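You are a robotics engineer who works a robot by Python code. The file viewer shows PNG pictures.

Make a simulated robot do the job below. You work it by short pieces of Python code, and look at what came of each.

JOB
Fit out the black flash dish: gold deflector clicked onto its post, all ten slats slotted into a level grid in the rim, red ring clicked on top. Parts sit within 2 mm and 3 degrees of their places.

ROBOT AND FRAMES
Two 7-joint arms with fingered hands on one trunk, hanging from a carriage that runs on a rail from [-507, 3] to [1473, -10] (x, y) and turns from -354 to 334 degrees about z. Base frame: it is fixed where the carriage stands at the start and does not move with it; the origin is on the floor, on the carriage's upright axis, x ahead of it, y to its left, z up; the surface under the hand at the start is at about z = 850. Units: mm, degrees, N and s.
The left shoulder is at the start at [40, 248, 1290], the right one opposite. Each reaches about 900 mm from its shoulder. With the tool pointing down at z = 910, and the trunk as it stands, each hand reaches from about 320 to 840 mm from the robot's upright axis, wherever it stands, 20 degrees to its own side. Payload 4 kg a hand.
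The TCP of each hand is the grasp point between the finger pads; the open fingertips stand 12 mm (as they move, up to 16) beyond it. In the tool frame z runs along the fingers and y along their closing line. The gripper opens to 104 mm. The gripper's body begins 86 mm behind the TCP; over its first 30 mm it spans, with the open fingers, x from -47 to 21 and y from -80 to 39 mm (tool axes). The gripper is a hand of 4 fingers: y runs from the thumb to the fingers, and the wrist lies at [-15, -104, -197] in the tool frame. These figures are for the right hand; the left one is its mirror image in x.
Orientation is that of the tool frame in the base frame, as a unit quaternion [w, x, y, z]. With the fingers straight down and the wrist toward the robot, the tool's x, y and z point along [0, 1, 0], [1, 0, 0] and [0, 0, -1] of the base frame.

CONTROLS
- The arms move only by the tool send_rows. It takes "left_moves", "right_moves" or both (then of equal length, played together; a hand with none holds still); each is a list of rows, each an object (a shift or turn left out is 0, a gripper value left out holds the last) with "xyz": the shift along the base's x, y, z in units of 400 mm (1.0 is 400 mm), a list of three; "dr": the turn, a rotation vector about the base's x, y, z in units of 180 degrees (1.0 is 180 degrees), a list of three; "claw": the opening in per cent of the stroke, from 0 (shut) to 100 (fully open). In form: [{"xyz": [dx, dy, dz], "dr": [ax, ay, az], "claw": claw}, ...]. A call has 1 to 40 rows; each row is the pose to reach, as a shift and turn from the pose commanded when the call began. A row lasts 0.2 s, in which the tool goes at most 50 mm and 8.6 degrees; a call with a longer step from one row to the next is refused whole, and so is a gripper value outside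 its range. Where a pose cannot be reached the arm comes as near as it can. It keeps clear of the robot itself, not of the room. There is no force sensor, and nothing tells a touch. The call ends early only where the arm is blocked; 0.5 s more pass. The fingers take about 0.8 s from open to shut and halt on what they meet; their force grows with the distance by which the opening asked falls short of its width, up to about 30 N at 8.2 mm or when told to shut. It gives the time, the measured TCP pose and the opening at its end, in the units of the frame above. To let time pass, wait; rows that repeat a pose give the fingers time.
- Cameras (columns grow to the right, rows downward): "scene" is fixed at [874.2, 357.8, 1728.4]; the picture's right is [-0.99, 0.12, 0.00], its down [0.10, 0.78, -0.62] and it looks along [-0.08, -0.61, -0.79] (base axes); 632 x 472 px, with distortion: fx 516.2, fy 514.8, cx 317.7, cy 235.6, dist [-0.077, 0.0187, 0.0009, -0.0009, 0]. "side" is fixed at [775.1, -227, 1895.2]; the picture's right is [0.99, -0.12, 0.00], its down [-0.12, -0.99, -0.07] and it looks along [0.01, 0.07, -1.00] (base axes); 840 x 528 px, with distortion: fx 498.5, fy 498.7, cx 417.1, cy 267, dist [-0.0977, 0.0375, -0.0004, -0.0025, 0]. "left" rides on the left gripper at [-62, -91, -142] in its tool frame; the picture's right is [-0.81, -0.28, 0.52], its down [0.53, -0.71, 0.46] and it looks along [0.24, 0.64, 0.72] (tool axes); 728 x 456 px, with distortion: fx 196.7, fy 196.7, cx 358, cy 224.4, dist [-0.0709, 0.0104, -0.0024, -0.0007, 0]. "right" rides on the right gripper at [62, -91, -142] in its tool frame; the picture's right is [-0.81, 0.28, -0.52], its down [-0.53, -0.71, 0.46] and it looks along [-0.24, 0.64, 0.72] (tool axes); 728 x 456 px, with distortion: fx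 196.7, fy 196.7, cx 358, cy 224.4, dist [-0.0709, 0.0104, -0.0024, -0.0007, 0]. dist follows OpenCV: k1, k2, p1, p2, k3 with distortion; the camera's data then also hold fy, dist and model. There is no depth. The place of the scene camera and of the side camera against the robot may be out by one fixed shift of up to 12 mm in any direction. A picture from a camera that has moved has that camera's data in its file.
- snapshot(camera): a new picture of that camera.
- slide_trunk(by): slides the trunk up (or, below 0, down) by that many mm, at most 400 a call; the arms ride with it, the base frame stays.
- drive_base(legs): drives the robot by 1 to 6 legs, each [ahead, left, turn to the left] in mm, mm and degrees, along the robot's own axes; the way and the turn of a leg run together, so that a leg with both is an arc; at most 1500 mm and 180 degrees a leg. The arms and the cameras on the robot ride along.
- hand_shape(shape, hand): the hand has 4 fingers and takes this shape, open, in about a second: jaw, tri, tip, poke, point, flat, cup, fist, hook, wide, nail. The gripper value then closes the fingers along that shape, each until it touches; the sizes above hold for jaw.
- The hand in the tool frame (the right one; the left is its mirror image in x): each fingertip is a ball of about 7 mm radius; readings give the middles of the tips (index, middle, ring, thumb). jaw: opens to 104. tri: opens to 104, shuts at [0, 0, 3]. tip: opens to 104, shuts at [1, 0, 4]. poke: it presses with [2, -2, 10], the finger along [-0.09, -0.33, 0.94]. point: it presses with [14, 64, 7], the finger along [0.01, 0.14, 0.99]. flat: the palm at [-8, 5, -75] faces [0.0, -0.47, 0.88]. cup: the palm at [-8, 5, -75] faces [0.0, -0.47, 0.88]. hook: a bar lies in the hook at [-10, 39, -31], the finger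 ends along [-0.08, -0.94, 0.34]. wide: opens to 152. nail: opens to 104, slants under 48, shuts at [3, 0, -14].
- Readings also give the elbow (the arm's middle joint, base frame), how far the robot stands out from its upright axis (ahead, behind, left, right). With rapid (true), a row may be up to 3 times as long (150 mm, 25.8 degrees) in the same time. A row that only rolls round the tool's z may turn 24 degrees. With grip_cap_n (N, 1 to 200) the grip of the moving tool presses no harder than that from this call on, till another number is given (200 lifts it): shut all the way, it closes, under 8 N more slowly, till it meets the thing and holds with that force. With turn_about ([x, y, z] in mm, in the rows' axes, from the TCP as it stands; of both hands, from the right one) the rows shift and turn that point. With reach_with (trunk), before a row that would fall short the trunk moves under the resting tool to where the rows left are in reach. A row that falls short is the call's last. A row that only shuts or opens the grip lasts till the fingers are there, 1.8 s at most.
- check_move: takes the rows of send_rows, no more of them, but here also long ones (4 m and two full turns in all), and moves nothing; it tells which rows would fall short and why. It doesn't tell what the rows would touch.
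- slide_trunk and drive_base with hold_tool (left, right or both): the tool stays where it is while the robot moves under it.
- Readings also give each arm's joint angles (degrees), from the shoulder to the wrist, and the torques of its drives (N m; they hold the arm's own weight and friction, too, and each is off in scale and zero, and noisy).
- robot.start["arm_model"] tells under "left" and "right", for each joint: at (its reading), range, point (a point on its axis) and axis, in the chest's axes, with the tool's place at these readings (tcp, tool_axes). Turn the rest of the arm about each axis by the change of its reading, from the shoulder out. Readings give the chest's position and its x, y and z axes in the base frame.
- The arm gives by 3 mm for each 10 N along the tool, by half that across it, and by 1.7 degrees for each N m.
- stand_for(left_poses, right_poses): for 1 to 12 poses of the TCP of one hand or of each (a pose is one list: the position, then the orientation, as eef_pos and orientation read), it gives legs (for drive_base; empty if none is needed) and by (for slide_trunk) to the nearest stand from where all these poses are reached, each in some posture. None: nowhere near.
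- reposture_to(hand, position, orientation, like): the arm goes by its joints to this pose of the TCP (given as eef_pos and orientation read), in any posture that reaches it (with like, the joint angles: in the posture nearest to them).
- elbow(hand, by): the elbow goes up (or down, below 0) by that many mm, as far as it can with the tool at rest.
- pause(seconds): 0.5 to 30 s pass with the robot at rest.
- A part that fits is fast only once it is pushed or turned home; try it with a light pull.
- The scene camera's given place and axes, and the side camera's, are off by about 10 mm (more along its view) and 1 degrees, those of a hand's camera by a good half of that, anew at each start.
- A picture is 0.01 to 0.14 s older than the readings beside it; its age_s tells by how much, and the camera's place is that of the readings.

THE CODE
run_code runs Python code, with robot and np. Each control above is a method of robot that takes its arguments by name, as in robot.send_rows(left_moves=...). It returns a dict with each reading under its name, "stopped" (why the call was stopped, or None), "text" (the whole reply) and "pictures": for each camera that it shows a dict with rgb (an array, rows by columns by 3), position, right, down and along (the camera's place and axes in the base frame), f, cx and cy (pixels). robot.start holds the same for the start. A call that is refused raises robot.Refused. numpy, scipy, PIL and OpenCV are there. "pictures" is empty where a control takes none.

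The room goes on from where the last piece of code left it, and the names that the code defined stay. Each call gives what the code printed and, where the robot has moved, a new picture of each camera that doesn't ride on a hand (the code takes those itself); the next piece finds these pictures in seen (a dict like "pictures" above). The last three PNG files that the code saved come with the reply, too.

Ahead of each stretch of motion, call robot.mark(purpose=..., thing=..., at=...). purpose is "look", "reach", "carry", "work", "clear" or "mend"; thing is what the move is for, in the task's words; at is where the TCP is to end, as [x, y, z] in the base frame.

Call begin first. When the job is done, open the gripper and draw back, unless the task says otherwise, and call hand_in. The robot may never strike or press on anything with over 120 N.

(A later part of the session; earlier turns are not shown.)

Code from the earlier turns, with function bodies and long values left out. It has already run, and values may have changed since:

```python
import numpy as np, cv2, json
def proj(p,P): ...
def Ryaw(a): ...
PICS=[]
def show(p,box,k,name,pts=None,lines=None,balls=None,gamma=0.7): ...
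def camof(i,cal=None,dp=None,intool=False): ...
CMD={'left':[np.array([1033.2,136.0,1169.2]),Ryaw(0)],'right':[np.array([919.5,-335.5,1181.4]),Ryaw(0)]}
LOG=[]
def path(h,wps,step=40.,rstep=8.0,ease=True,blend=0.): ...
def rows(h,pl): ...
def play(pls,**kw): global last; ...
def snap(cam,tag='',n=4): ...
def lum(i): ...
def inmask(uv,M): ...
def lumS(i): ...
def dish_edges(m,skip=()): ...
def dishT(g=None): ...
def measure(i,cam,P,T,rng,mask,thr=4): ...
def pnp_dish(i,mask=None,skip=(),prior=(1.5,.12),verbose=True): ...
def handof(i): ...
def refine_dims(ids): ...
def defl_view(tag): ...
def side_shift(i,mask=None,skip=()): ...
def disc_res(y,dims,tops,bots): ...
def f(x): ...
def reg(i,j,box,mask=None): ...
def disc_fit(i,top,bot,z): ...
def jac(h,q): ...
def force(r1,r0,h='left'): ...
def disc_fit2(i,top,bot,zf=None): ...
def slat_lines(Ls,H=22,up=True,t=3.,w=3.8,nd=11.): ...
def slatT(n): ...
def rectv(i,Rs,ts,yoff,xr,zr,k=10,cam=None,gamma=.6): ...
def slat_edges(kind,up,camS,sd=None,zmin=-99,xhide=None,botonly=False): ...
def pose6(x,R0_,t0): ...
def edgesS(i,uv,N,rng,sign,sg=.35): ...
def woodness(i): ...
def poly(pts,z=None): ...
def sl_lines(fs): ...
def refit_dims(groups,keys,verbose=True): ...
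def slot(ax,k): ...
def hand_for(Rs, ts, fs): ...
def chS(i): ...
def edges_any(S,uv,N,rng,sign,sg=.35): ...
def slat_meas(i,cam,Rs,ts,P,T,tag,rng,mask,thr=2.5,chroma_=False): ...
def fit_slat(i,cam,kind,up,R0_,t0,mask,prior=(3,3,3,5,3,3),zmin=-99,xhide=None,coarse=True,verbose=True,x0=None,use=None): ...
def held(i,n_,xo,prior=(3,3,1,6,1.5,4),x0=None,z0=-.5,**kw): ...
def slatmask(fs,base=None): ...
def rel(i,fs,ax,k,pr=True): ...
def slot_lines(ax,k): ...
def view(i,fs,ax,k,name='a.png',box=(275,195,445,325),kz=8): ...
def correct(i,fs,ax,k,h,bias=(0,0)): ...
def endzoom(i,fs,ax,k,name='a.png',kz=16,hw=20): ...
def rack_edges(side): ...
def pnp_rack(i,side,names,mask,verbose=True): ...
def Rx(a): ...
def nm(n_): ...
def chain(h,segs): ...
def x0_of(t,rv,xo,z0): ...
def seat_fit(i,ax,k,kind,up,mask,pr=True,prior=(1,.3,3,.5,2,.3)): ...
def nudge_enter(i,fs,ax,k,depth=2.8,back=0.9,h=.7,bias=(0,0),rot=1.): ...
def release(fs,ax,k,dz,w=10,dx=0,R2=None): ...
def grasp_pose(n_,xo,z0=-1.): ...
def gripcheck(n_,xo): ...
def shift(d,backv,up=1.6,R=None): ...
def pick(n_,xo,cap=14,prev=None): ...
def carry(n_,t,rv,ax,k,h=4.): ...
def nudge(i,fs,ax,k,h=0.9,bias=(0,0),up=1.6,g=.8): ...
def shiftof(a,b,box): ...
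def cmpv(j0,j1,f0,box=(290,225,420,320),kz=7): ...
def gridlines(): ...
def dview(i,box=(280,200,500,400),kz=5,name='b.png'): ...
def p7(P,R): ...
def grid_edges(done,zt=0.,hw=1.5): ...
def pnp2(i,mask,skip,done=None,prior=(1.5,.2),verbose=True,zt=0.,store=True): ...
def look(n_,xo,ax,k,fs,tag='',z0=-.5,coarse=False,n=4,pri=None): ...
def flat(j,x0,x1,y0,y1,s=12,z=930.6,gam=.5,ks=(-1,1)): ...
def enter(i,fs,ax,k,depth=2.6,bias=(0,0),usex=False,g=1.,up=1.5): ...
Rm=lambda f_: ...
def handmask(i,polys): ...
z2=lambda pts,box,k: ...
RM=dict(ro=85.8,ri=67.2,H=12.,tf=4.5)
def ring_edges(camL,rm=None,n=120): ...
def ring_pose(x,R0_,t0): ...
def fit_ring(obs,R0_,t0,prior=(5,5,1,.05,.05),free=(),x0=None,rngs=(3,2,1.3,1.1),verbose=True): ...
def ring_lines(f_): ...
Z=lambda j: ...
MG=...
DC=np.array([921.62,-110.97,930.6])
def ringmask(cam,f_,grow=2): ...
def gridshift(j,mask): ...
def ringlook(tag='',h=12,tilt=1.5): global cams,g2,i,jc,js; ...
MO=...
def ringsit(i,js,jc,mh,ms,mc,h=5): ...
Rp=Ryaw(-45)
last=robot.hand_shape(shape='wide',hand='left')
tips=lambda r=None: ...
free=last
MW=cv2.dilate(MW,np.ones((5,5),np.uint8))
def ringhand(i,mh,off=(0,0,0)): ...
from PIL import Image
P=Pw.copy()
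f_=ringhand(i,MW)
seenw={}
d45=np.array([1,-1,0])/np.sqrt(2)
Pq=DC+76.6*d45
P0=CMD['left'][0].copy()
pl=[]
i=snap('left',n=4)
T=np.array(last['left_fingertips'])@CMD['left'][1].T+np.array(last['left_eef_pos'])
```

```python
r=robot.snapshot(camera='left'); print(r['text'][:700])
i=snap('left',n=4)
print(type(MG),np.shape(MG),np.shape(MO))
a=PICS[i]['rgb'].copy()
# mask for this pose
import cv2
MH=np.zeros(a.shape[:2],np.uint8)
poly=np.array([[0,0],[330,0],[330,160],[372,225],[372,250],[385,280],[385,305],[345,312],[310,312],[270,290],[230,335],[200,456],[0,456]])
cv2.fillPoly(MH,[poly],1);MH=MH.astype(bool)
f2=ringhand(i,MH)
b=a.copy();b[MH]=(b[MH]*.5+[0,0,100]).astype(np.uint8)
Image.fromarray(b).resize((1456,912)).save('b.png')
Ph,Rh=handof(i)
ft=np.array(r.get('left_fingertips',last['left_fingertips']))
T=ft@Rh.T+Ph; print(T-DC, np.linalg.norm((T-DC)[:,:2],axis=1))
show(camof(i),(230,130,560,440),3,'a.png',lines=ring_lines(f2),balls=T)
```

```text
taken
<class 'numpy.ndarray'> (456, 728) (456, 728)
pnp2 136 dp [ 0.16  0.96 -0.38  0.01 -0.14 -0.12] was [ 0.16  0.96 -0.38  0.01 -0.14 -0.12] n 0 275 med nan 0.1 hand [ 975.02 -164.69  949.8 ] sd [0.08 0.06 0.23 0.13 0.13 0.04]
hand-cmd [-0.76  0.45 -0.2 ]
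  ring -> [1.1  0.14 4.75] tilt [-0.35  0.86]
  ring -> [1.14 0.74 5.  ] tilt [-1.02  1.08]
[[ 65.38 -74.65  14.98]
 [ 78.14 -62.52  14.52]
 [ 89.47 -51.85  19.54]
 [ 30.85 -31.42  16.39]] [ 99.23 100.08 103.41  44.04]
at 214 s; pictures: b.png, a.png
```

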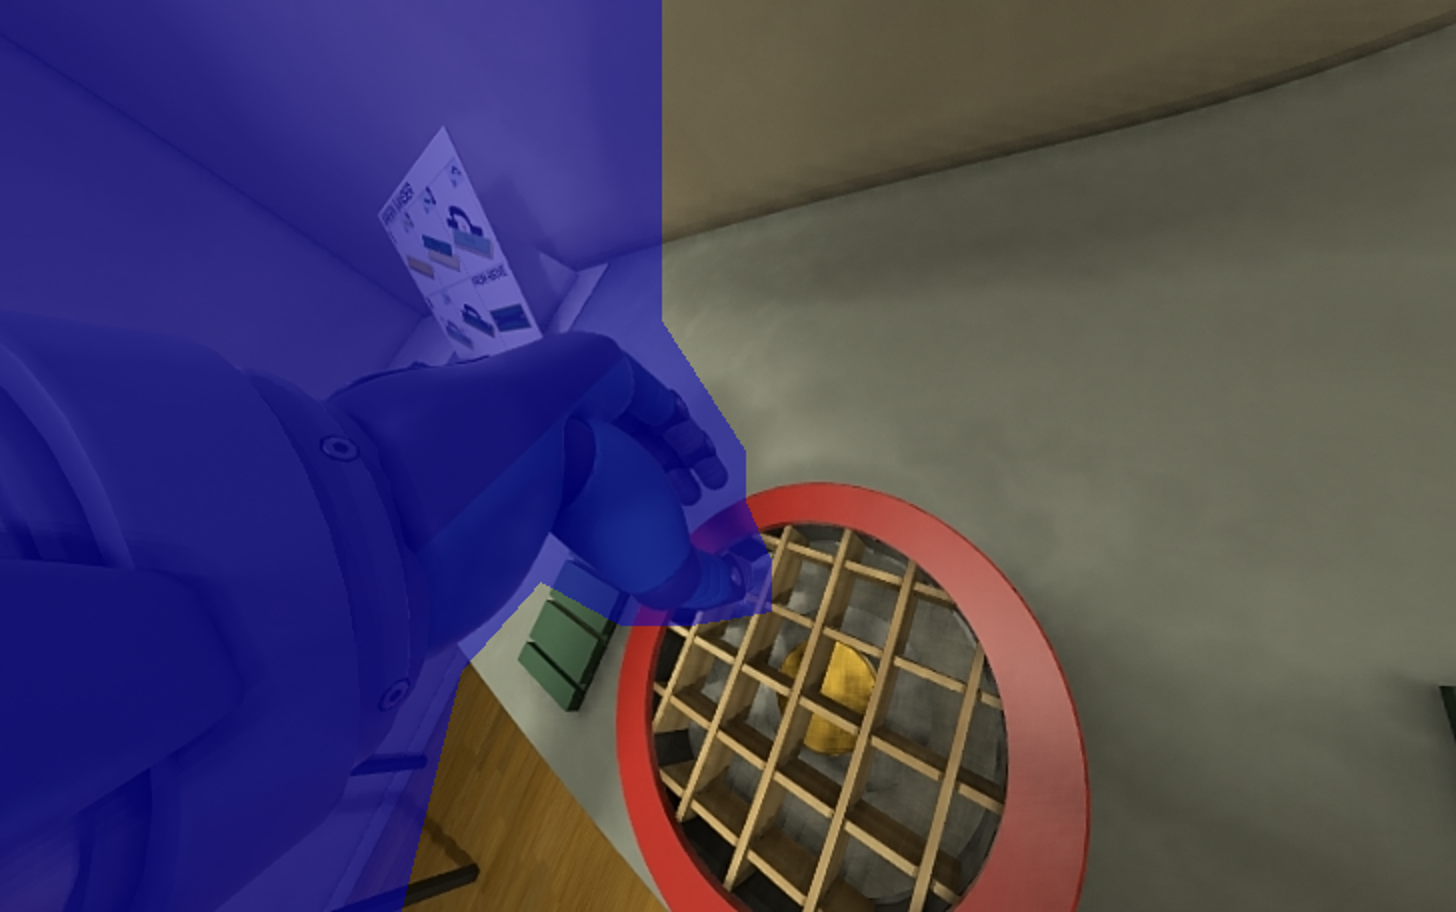

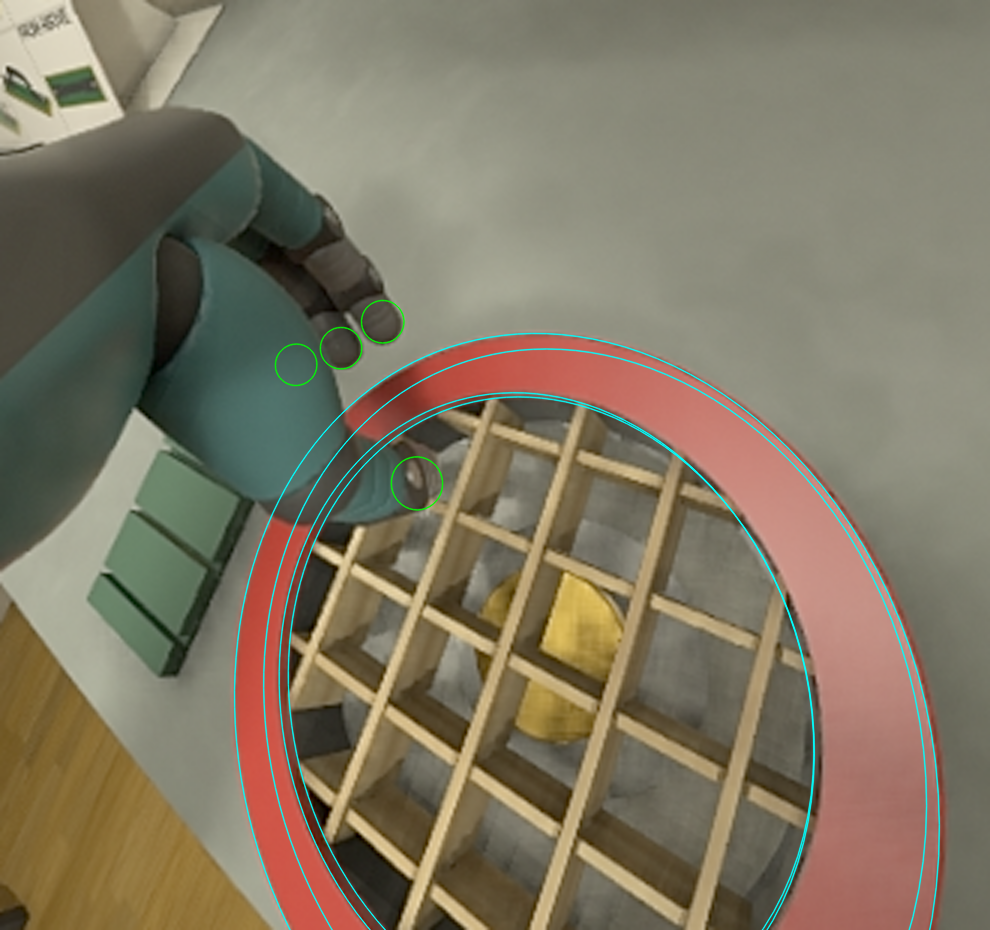

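```python
Pq2=Pq.copy();Pq2[:2]+=[.7,-.5];Pq2[2]=944
play({'left':[(Pq2+[0,0,3],Rp,17),(Pq2,Rp,17)]})
i=snap('left',n=4)
f2=ringhand(i,MH)
Ph,Rh=handof(i)
T=np.array(last['left_fingertips'])@Rh.T+Ph; print(T-DC, np.linalg.norm((T-DC)[:,:2],axis=1))
fs=dict(R=np.eye(3),t=DC+[0,0,4.2],rm=RM)
show(camof(i),(230,130,560,456),3,'a.png',lines=ring_lines(fs),balls=T)
```

```text
left t 215.2 stop None cmd [ 976.48 -165.63  944.  ] err [-0.18 -0.87 -1.6 ] rot [ 0.51 -0.04 -0.08] w 23.6
   tips [[-6.0, 18.7, 3.7], [10.6, 19.9, 3.3], [27.9, 22.0, 1.0], [-0.2, -19.1, 3.1]] q [56.9, 9.8, -83.9, 102.7, 31.6, -70.8, 47.2] tq [14.63, -3.82, 7.9, 4.31, -0.46, 0.63, 0.14] elb [883.3, 266.8, 1115.4]
pnp2 137 dp [-0.22  1.42  0.71  0.05 -0.01 -0.14] was [-0.22  1.42  0.71  0.05 -0.01 -0.14] n 0 274 med nan 0.1 hand [ 975.91 -164.67  942.98] sd [0.06 0.05 0.22 0.12 0.12 0.04]
hand-cmd [-0.57  0.97 -1.02]
  ring -> [1.06 0.15 4.52] tilt [-0.28  0.67]
  ring -> [1.11 0.75 4.91] tilt [-0.98  0.97]
[[ 63.24 -71.16   8.56]
 [ 75.85 -60.31   9.1 ]
 [ 89.59 -49.62  11.53]
 [ 40.7  -40.27   9.35]] [ 95.19  96.91 102.42  57.25]
at 215 s; pictures: scene, side, a.png
```

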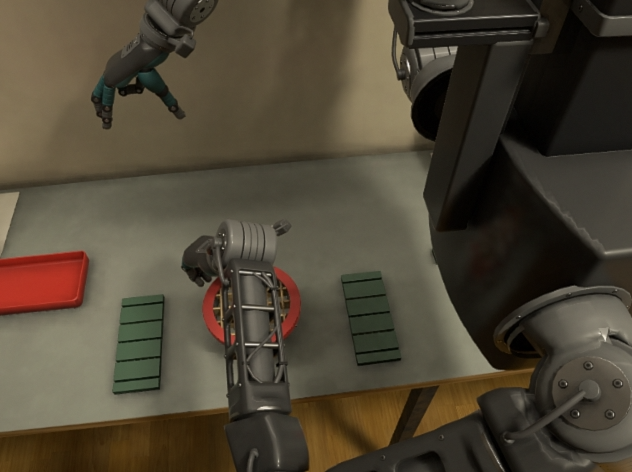

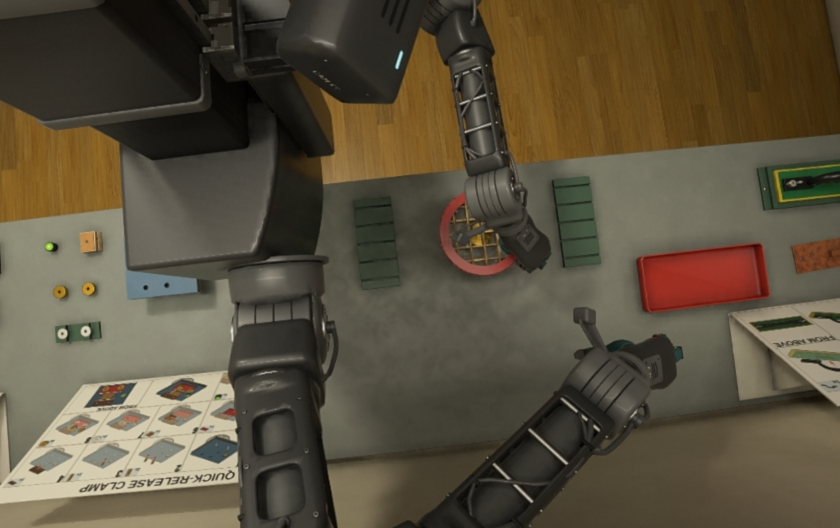

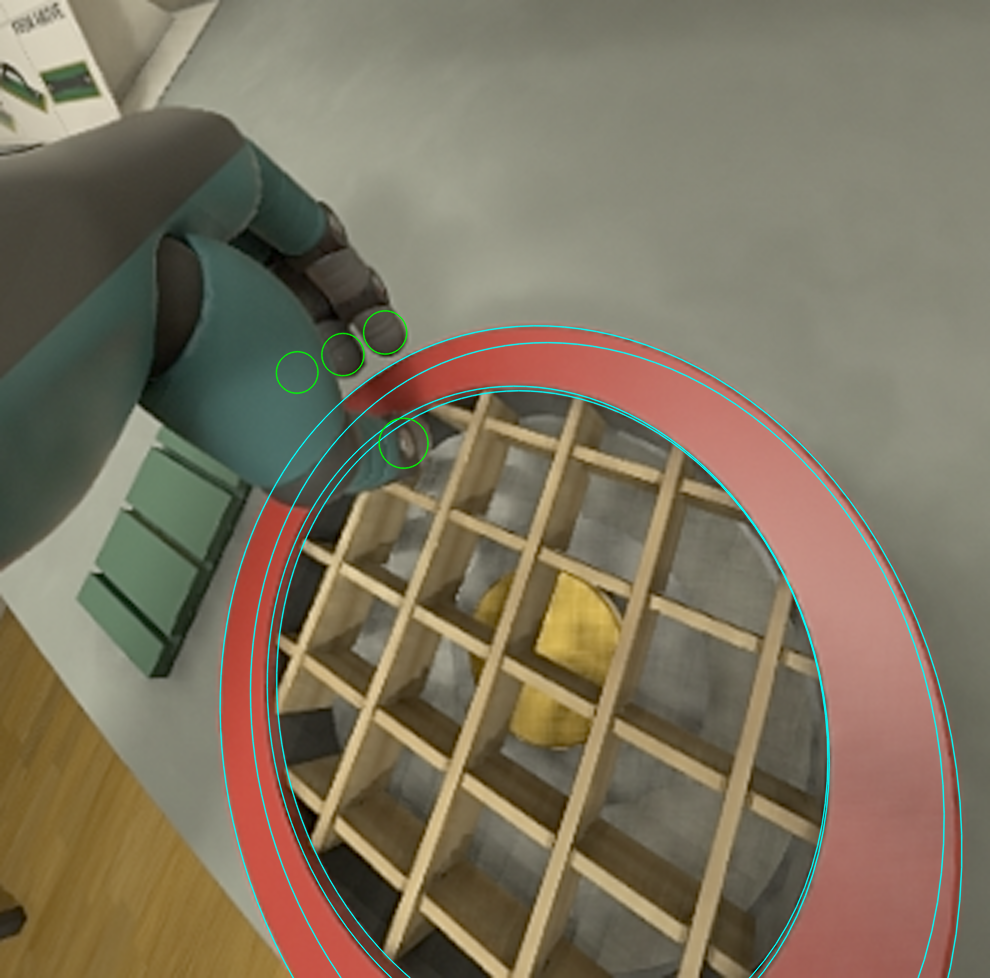

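```python
Pq3=Pq2+[0.3,-0.5,-8]
play({'left':[(Pq2+[0.2,-.3,-4],Rp,17),(Pq3,Rp,17)]})
r_free=last
print(force(last,LOG[-2][3]))
play({'left':[(Pq3,Rp,0)]},grip_cap_n=10)
r_grip=last
print(force(r_grip,r_free))
i0=snap('left',n=6)
f2=ringhand(i0,MH)
Ph,Rh=handof(i0)
T=np.array(last['left_fingertips'])@Rh.T+Ph; print(T-DC, np.linalg.norm((T-DC)[:,:2],axis=1))
show(camof(i0),(230,130,560,456),3,'a.png',lines=ring_lines(fs),balls=T)
```

```text
left t 216.0 stop None cmd [ 976.78 -166.13  936.  ] err [ 0.02  0.13 -1.3 ] rot [ 0.45 -0.19 -0.08] w 24.3
   tips [[-6.0, 18.7, 3.7], [10.6, 19.9, 3.3], [27.9, 22.0, 1.0], [-0.2, -20.0, 3.3]] q [56.4, 9.7, -84.3, 102.0, 30.9, -70.0, 47.2] tq [14.41, -3.8, 7.67, 4.2, -0.49, 0.68, 0.18] elb [881.6, 268.3, 1112.4]
[ 0.3  -0.65 -0.79]
left t 217.4 stop None cmd [ 976.78 -166.13  936.  ] err [ 0.12  0.33 -1.5 ] rot [ 0.51 -0.04 -0.18] w 13.8
   tips [[-6.4, 13.6, 4.1], [10.3, 14.0, 3.9], [27.5, 9.7, 0.5], [-0.6, -13.8, 3.2]] q [56.4, 9.7, -84.3, 102.0, 30.9, -70.0, 47.1] tq [14.61, -4.42, 8.03, 4.2, -0.23, 0.71, 0.17] elb [881.6, 268.3, 1112.4]
[-0.9   0.22  0.67]
pnp2 138 dp [-0.93  1.06  0.39  0.1  -0.09 -0.14] was [-0.93  1.06  0.39  0.1  -0.09 -0.14] n 0 261 med nan 0.1 hand [ 976.31 -165.43  935.31] sd [0.06 0.05 0.22 0.12 0.12 0.04]
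hand-cmd [-0.47  0.7  -0.69]
  ring -> [0.17 0.05 4.52] tilt [-0.09  0.01]
  ring -> [0.98 0.8  4.69] tilt [-0.88  0.68]
[[ 59.74 -68.59   0.52]
 [ 71.88 -57.12   0.87]
 [ 81.05 -41.98   4.45]
 [ 44.56 -45.06   1.54]] [90.96 91.81 91.28 63.37]
at 217 s; pictures: scene, side, a.png
```

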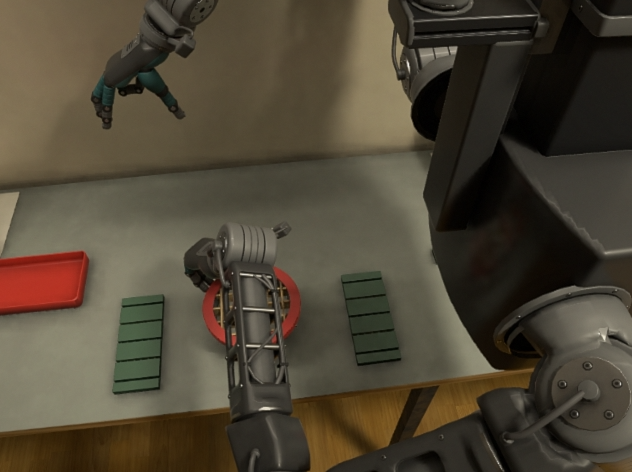

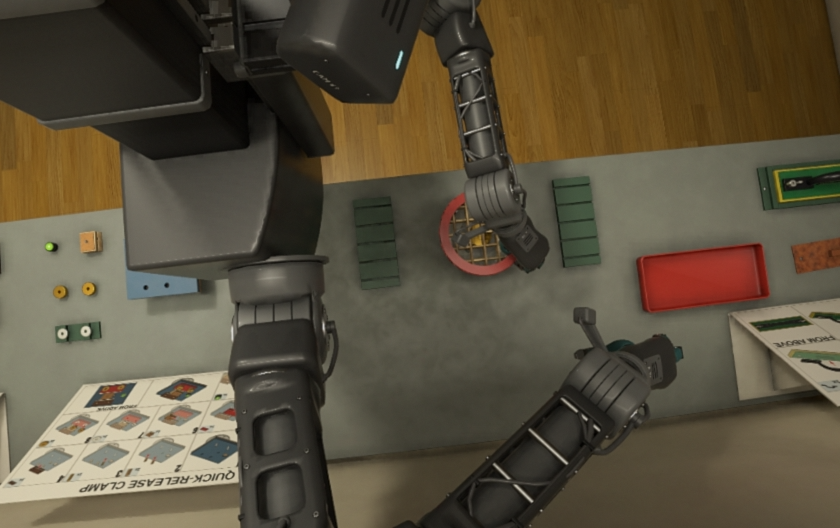

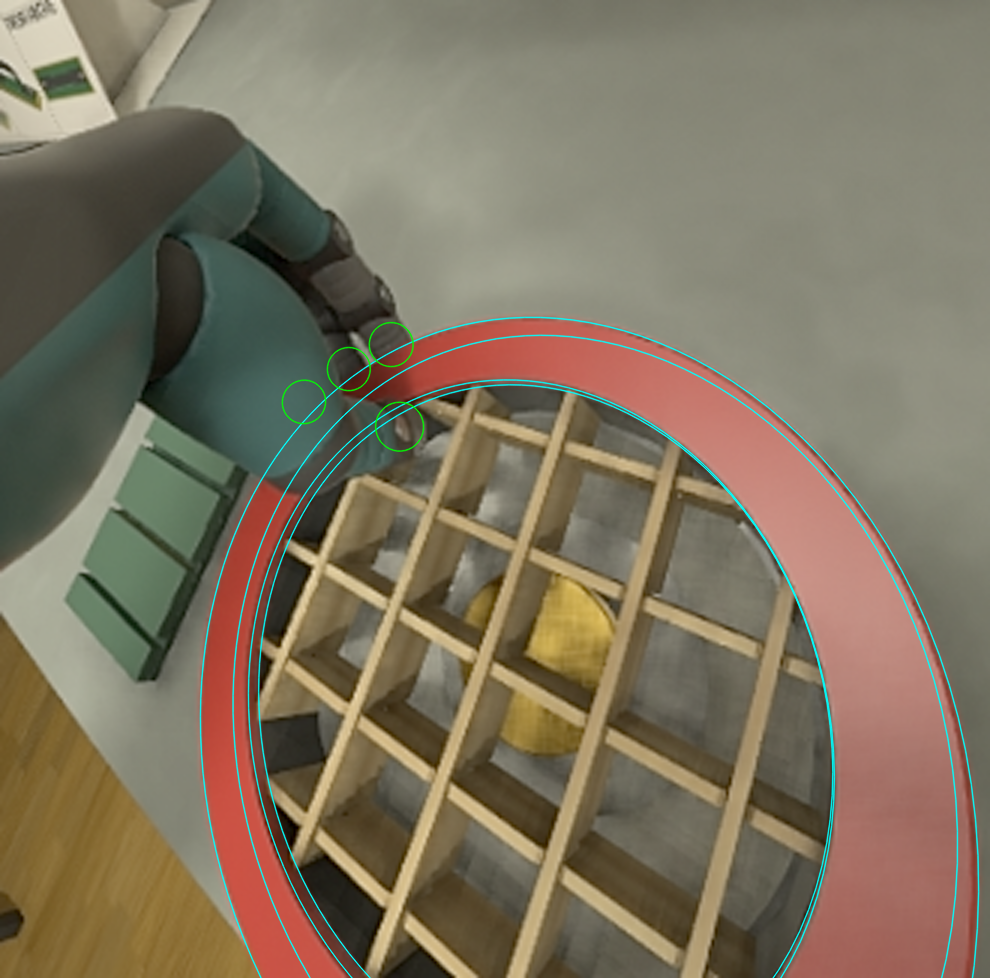

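```python
robot.mark(purpose='work',thing='red ring',at=list(Pq3+[0,0,3]))
play({'left':[(Pq3+[0,0,1.5],Rp,None),(Pq3+[0,0,3],Rp,None)]})
print(force(last,r_grip))
i1=snap('left',n=6)
f3=ringhand(i1,MH)
Ph,Rh=handof(i1)
T=np.array(last['left_fingertips'])@Rh.T+Ph; print(T-DC, np.linalg.norm((T-DC)[:,:2],axis=1))
A=show(camof(i0),(290,200,460,330),5,None,lines=ring_lines(fs))
B=show(camof(i1),(290,200,460,330),5,None,lines=ring_lines(fs))
Image.fromarray(np.vstack([A,B])).save('a.png')
```

```text
left t 218.1 stop None cmd [ 976.78 -166.13  939.  ] err [ 0.22  0.53 -4.1 ] rot [ 0.57  0.11 -0.18] w 12.4
   tips [[-6.4, 13.6, 4.1], [10.3, 14.0, 3.9], [27.5, 9.7, 0.5], [-0.6, -13.8, 3.2]] q [56.4, 9.7, -84.2, 102.0, 31.2, -70.1, 47.0] tq [16.2, -5.69, 9.54, 5.81, -0.54, 0.81, 0.19] elb [880.6, 267.7, 1112.0]
[-0.82  1.43  5.6 ]
pnp2 139 dp [ 0.05  0.22  1.34  0.12 -0.1  -0.25] was [ 0.05  0.22  1.34  0.12 -0.1  -0.25] n 0 266 med nan 0.11 hand [ 976.08 -165.48  936.42] sd [0.06 0.05 0.23 0.12 0.12 0.04]
hand-cmd [-0.7   0.66 -2.58]
  ring -> [1.08 0.09 4.48] tilt [-0.04  0.75]
  ring -> [0.89 0.9  4.65] tilt [-0.96  0.54]
[[ 59.5  -68.64   1.6 ]
 [ 71.64 -57.17   1.93]
 [ 80.83 -42.04   5.49]
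 [ 44.33 -45.1    2.69]] [90.83 91.65 91.11 63.24]
at 218 s; pictures: scene, side, a.png
```

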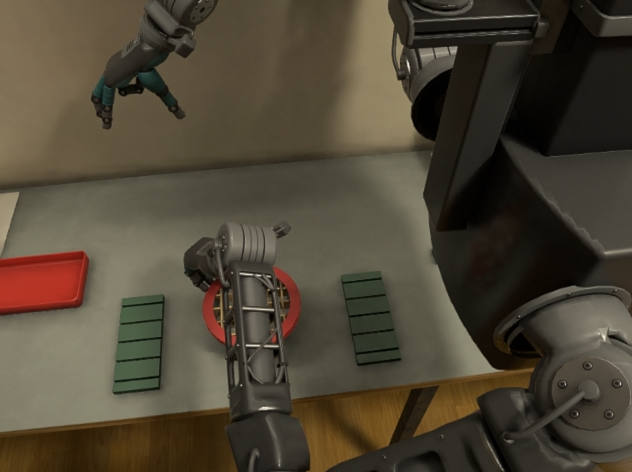

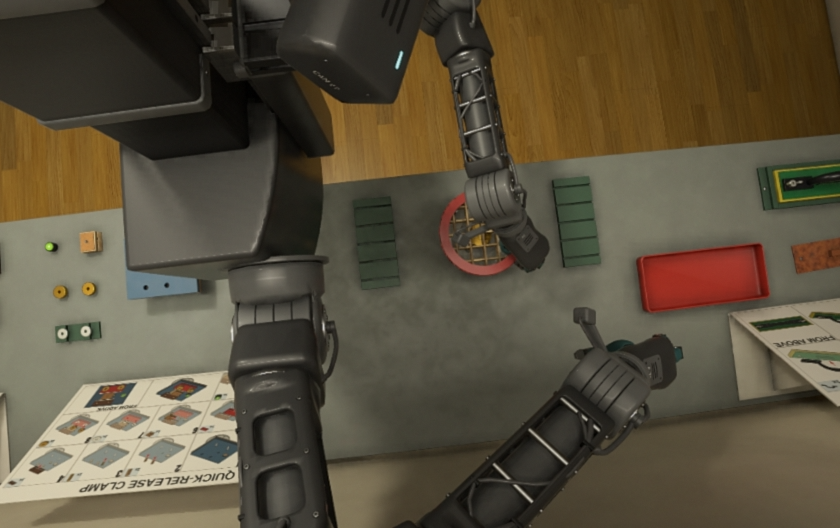

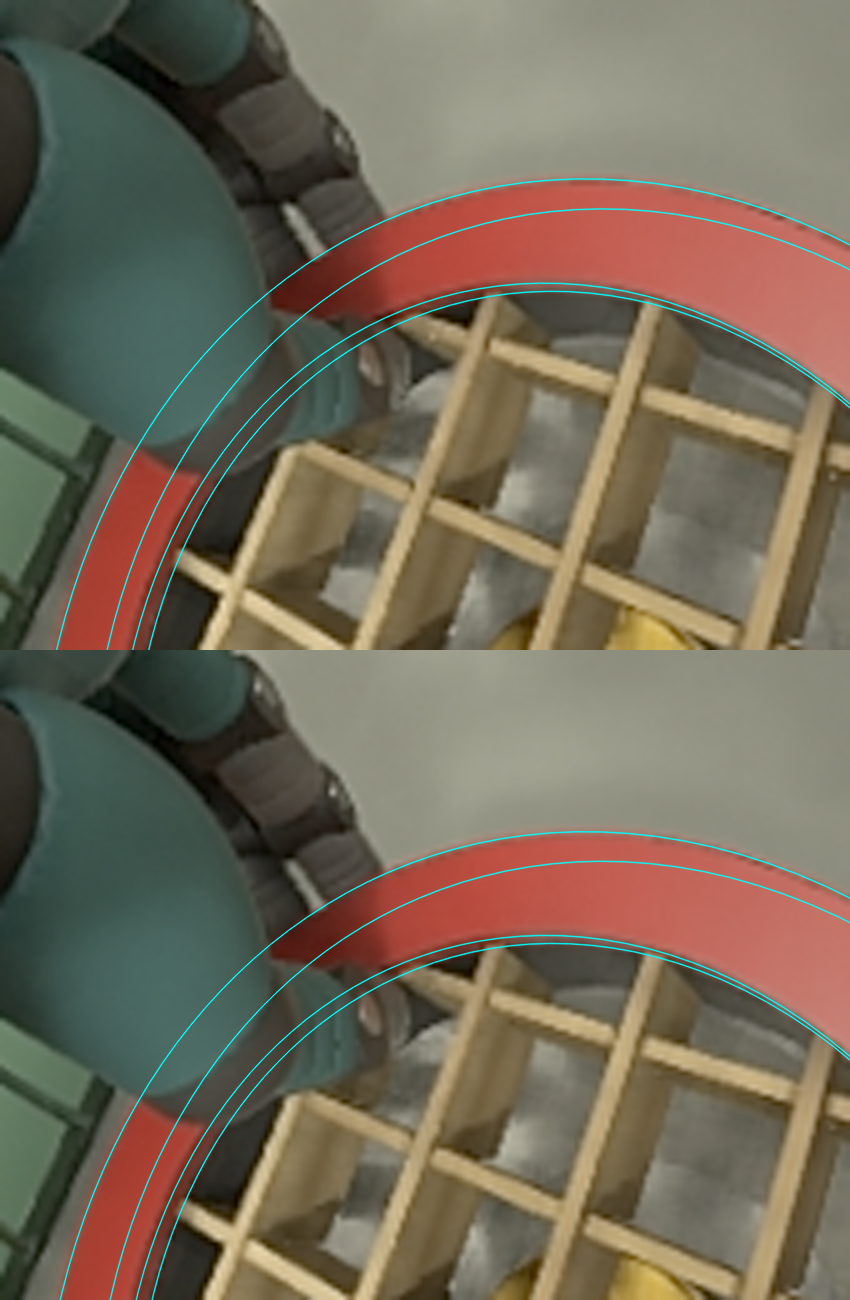

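```python
Pend=np.array([1075.,40.,1060.]);Rend=Ryaw(-20)
print(robot.check_move(left_moves=rows('left',path('left',[(Pq3+[0,0,40],Rp,None),(Pend,Rend,None)])))['text'])
```

```text
every row is in reach
left fingertips at the last pose, as now bent (base frame): [[1085.0, 30.0, 1055.0], [1092.0, 46.0, 1055.0], [1094.0, 63.0, 1059.0], [1062.0, 45.0, 1056.0]]
at 218 s; pictures: scene, side
```

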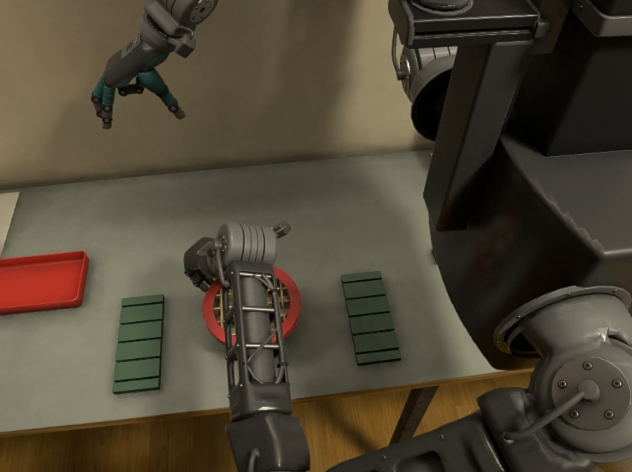

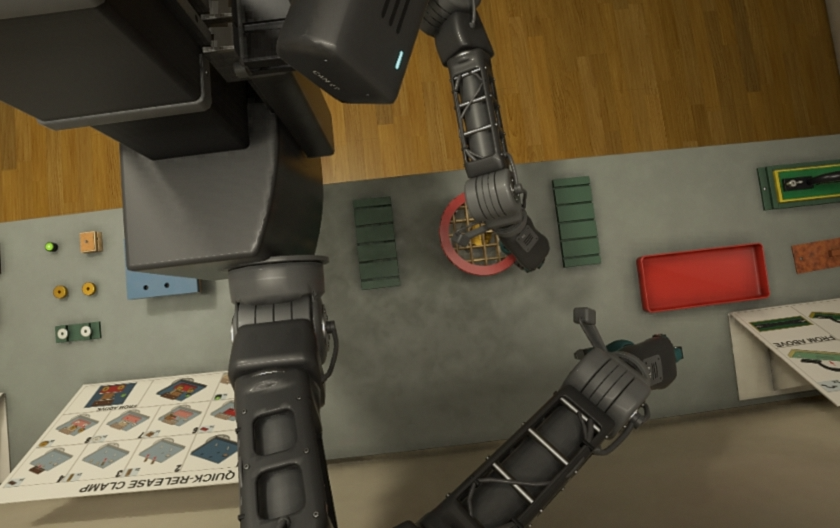

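```python
robot.mark(purpose='clear',thing='red ring',at=list(Pend))
play({'left':[(Pq3+[0,0,1],Rp,17),(Pq3+[0,0,1],Rp,17),(Pq3+[0,0,6],Rp,17),(Pq3+[0,0,18],Rp,17),(Pq3+[0,0,34],Rp,17)]})
i2=snap('left',n=6)
f4=ringhand(i2,MH)
show(camof(i2),(270,210,540,456),4,'a.png',lines=ring_lines(fs))
show(camof(i2),(270,210,540,456),4,'b.png')
```

```text
left t 219.5 stop None cmd [ 976.78 -166.13  970.  ] err [-0.38  1.33 -0.9 ] rot [ 0.51 -0.04 -0.18] w 25.3
   tips [[-6.1, 19.0, 3.5], [10.5, 19.8, 3.6], [28.1, 20.6, -0.4], [0.1, -20.7, 2.8]] q [58.4, 9.6, -81.7, 104.6, 33.6, -73.8, 46.7] tq [15.27, -4.46, 7.92, 3.82, -0.36, 0.54, 0.12] elb [889.0, 266.2, 1123.9]
pnp2 140 dp [-0.08  0.68  0.31  0.12  0.07 -0.21] was [-0.08  0.68  0.31  0.12  0.07 -0.21] n 0 296 med nan 0.1 hand [ 976.15 -164.31  969.42] sd [0.12 0.1  0.24 0.14 0.14 0.04]
hand-cmd [-0.64  1.83 -0.58]
  ring -> [0.82 0.03 5.35] tilt [-0.57  0.37]
  ring -> [0.98 0.2  5.68] tilt [-0.81  0.82]
at 219 s; pictures: scene, side, a.png, b.png
```

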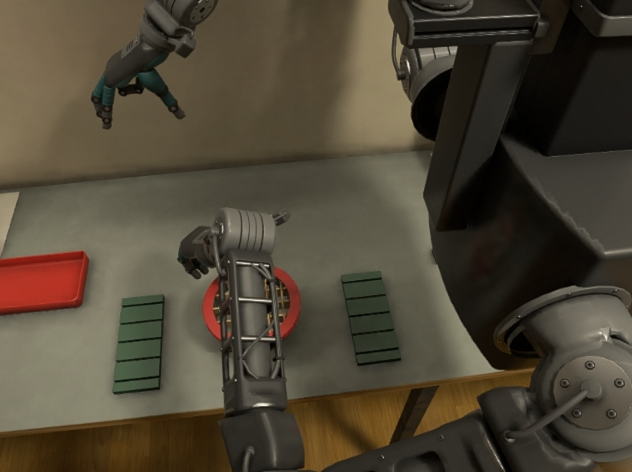

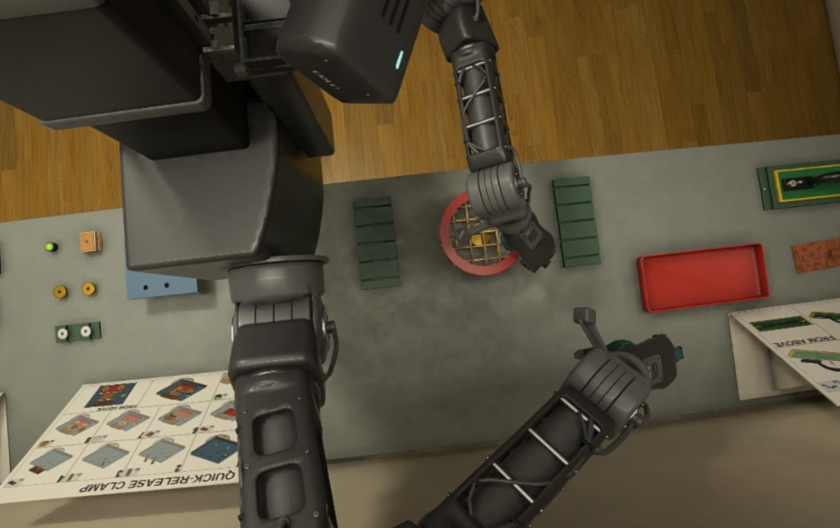

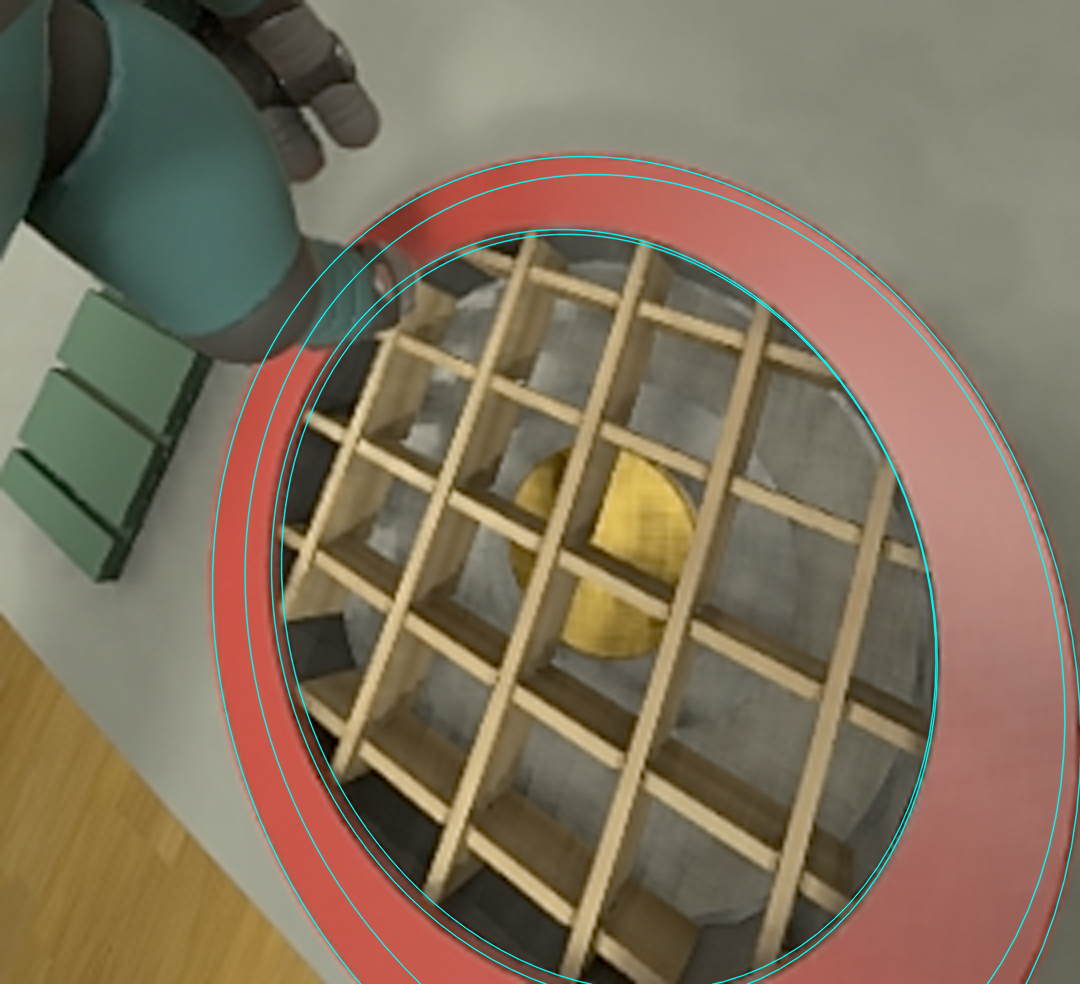

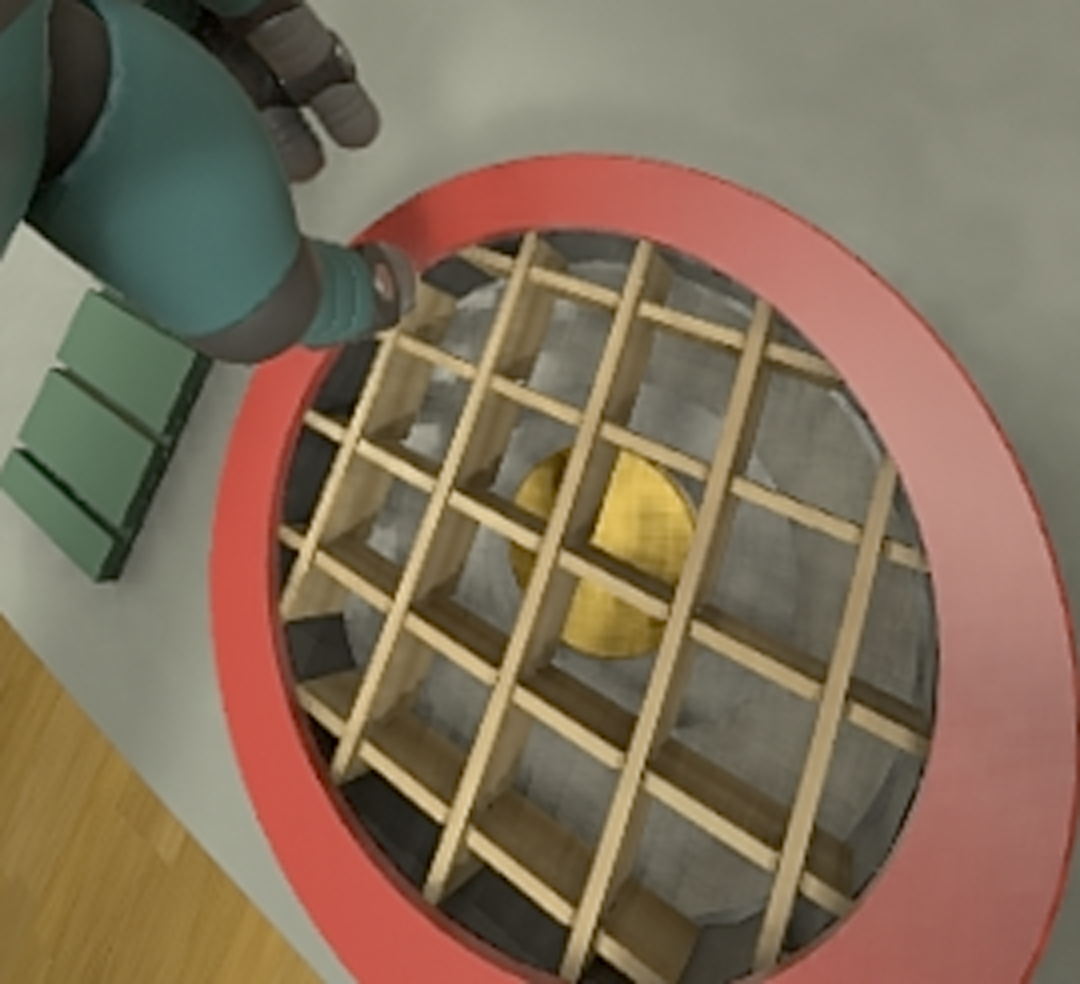

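```python
from scipy.ndimage import map_coordinates, binary_dilation
import matplotlib; matplotlib.use('Agg'); import matplotlib.pyplot as plt
def polar_edges(i,mask,z=4.2,chan='red'):
    cam=camof(i);im=PICS[i]['f32']
    if chan=='red': Y=im[...,0]-.5*(im[...,1]+im[...,2])
    else: Y=im@np.array([.299,.587,.114])
    out={}
    ang=np.arange(0,360,2.)
    for nm,r0 in(('o',85.5),('i',67.7)):
        rs=np.arange(-3.5,3.51,.1);E=[]
        for a in ang:
            aa=np.radians(a+np.linspace(-1,1,5))
            Pp=np.array([DC+[(r0+d)*np.cos(t),(r0+d)*np.sin(t),z] for t in aa for d in rs])
            uv=proj(cam,Pp)
            if inmask(uv,mask).any() or uv[:,1].max()>453 or uv[:,0].max()>725: E.append(np.nan);continue
            v=map_coordinates(Y,uv.T[::-1],order=3).reshape(5,-1).mean(0)
            lo,hi=v[:8].mean(),v[-8:].mean()
            if abs(hi-lo)<15: E.append(np.nan);continue
            u=(v-hi)/(lo-hi);E.append(rs[0]+np.trapz(u,rs))
        out[nm]=np.array(E)
    return ang,out
try:
    np.trapz
except AttributeError:
    np.trapz=np.trapezoid
fig,ax=plt.subplots(2,2,figsize=(16,10))
for c,ch in enumerate(['red','lum']):
  for i_,lab in[(136,'950 before'),(137,'944 before'),(138,'grip'),(139,'pull'),(140,'970 after')]:
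    ang,o=polar_edges(i_,MH,chan=ch)
    ax[0,c].plot(ang,o['o'],'.-',label=lab);ax[1,c].plot(ang,o['i'],'.-',label=lab)
  for a_ in ax[:,c]: a_.grid();a_.legend();a_.set_ylim(-2.5,2.5)
  ax[0,c].set_title('outer '+ch);ax[1,c].set_title('inner '+ch)
plt.tight_layout();plt.savefig('a.png',dpi=80);plt.close()
for i_ in(134,136,137,138,139,140): print(i_,np.array(camof(i_)['position'])-DC)
```

```text
Traceback (most recent call last):
  File "code175", line 2, in <module>
    import matplotlib; matplotlib.use('Agg'); import matplotlib.pyplot as plt
    ^^^^^^^^^^^^^^^^^
ModuleNotFoundError: No module named 'matplotlib'
at 219 s; pictures: none, as the robot has not moved
```

```python
from scipy.ndimage import map_coordinates, binary_dilation
trap=getattr(np,'trapezoid',None) or np.trapz
def polar_edges(i,mask,z=4.2,chan='red'):
    cam=camof(i);im=PICS[i]['f32']
    if chan=='red': Y=im[...,0]-.5*(im[...,1]+im[...,2])
    else: Y=im@np.array([.299,.587,.114])
    out={}
    ang=np.arange(0,360,3.)
    for nm,r0 in(('o',85.5),('i',67.7)):
        rs=np.arange(-3.5,3.51,.1);E=[]
        for a in ang:
            aa=np.radians(a+np.linspace(-1.2,1.2,5))
            Pp=np.array([DC+[(r0+d)*np.cos(t),(r0+d)*np.sin(t),z] for t in aa for d in rs])
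            uv=proj(cam,Pp)
            if inmask(uv,mask).any() or uv[:,1].max()>453 or uv[:,0].max()>725: E.append(np.nan);continue
            v=map_coordinates(Y,uv.T[::-1],order=1).reshape(5,-1).mean(0)
            lo,hi=v[:8].mean(),v[-8:].mean()
            if abs(hi-lo)<15: E.append(np.nan);continue
            u=(v-hi)/(lo-hi);E.append(rs[0]+trap(u,rs))
        out[nm]=np.array(E)
    return ang,out
import warnings
np.set_printoptions(linewidth=250,precision=2,suppress=True)
with warnings.catch_warnings():
  warnings.simplefilter('ignore')
  for ch in ['red','lum']:
    res={i_:polar_edges(i_,MH,chan=ch) for i_ in(136,137,138,139,140)}
    for nm in 'oi':
        print(ch,nm,'  '.join('%4d'%a for a in np.arange(10,360,20)))
        for i_ in res: print(i_,'  ','  '.join('%4.1f'%np.nanmedian(res[i_][1][nm][(res[i_][0]>=a-10)&(res[i_][0]<a+10)]) for a in np.arange(10,360,20)))
for i_ in(134,136,137,138,139,140): print(i_,np.array(camof(i_)['position'])-DC)
```

```text
red o   10    30    50    70    90   110   130   150   170   190   210   230   250   270   290   310   330   350
136     0.5   0.4   0.4   0.3   nan   nan   nan   nan   0.6   0.7   0.7   0.6   0.5   0.4   0.3   0.3   nan   nan
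137     0.4   0.4   0.4   0.3   nan   nan   nan   nan   nan   0.7   0.7   0.6   0.4   0.3   0.3   0.3   nan   nan
138     0.5   0.5   0.4   0.1   nan   nan   nan   nan   nan   0.7   0.7   0.4   0.4   0.3   0.2   nan   nan   nan
139     0.5   0.4   0.4   0.2   nan   nan   nan   nan   nan   0.7   0.7   0.5   0.4   0.3   0.3   0.3   nan   nan
140     0.9   0.9   0.7   0.7   nan   nan   nan   nan   0.8   0.9   1.0   1.1   1.0   0.9   0.9   1.0   nan   nan
red i   10    30    50    70    90   110   130   150   170   190   210   230   250   270   290   310   330   350
136    -0.2   0.2   0.2   0.2   0.0   nan   nan   nan   0.1   0.3   0.5   0.3   0.1   0.2  -0.0   0.1   nan   nan
137    -0.1   0.1   0.3   0.2  -0.0   nan   nan   nan   0.2   0.3   0.5   0.3   0.1   0.2   0.0  -0.1   nan   nan
138    -0.0   0.3   0.3   0.3   0.0   nan   nan   nan   0.1   0.2   0.5   0.2   0.1   0.2  -0.0   nan   nan   nan
139    -0.1   0.3   0.3   0.2   0.0   nan   nan   nan   0.1   0.3   0.5   0.3   0.1   0.1   0.0   nan   nan   nan
140    -0.0   0.3   0.3   0.3   0.0   nan   nan   0.7   0.3   0.5   0.8   0.6   0.6   0.7   0.6   0.7   nan   nan
lum o   10    30    50    70    90   110   130   150   170   190   210   230   250   270   290   310   330   350
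136     0.4   0.6   0.3   0.3   nan   nan   nan   nan  -1.4  -1.1  -0.7  -1.2   nan   1.2   1.0   0.8   nan   nan
137     0.5   0.4   0.3   0.3   nan   nan   nan   nan   nan  -1.1  -0.8  -1.3   nan   1.1   0.6   0.7   nan   nan
138     nan   0.6   0.5   0.3   nan   nan   nan   nan   nan  -1.0  -0.8  -1.7   nan   0.9   0.6   nan   nan   nan
139     nan   0.5   0.3   0.3   nan   nan   nan   nan   nan  -0.9  -0.8  -1.5   nan   0.6   0.6   0.6   nan   nan
140     nan   1.5   1.0   0.7   nan   nan   nan   nan  -0.9  -0.7  -0.3  -0.7   nan   2.1   1.8   1.6   nan   nan
lum i   10    30    50    70    90   110   130   150   170   190   210   230   250   270   290   310   330   350
136     0.0   0.9   0.2   0.2  -0.0   nan   nan   nan  -0.2   0.9   0.7   0.5   0.1   0.0  -0.3   0.8   nan   nan
137     0.2   0.4   0.3   0.3   0.1   nan   nan   nan  -0.0   0.4   0.3   0.8   0.3  -0.1  -0.4   0.5   nan   nan
138     0.2   1.6   0.5   0.4   0.0   nan   nan   nan  -0.2   0.8   0.5   0.7   0.3  -0.1  -0.3   nan   nan   nan
139     0.1   1.1   0.5   0.4  -0.0   nan   nan   nan  -0.2   0.7   0.5   0.5   0.1  -0.1  -0.3   nan   nan   nan
140     0.3   1.2   0.1   0.2  -0.0   nan   nan  -0.0  -0.1   0.9   1.0   1.3   1.1   0.7   0.2  -1.8   nan   nan
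134 [-111.09   20.11  163.89]
136 [-55.89 -32.09 161.22]
137 [-54.96 -32.2  154.46]
138 [-54.76 -32.8  146.61]
139 [-54.57 -32.88 148.05]
140 [-54.69 -31.97 180.94]
at 219 s; pictures: none, as the robot has not moved
```

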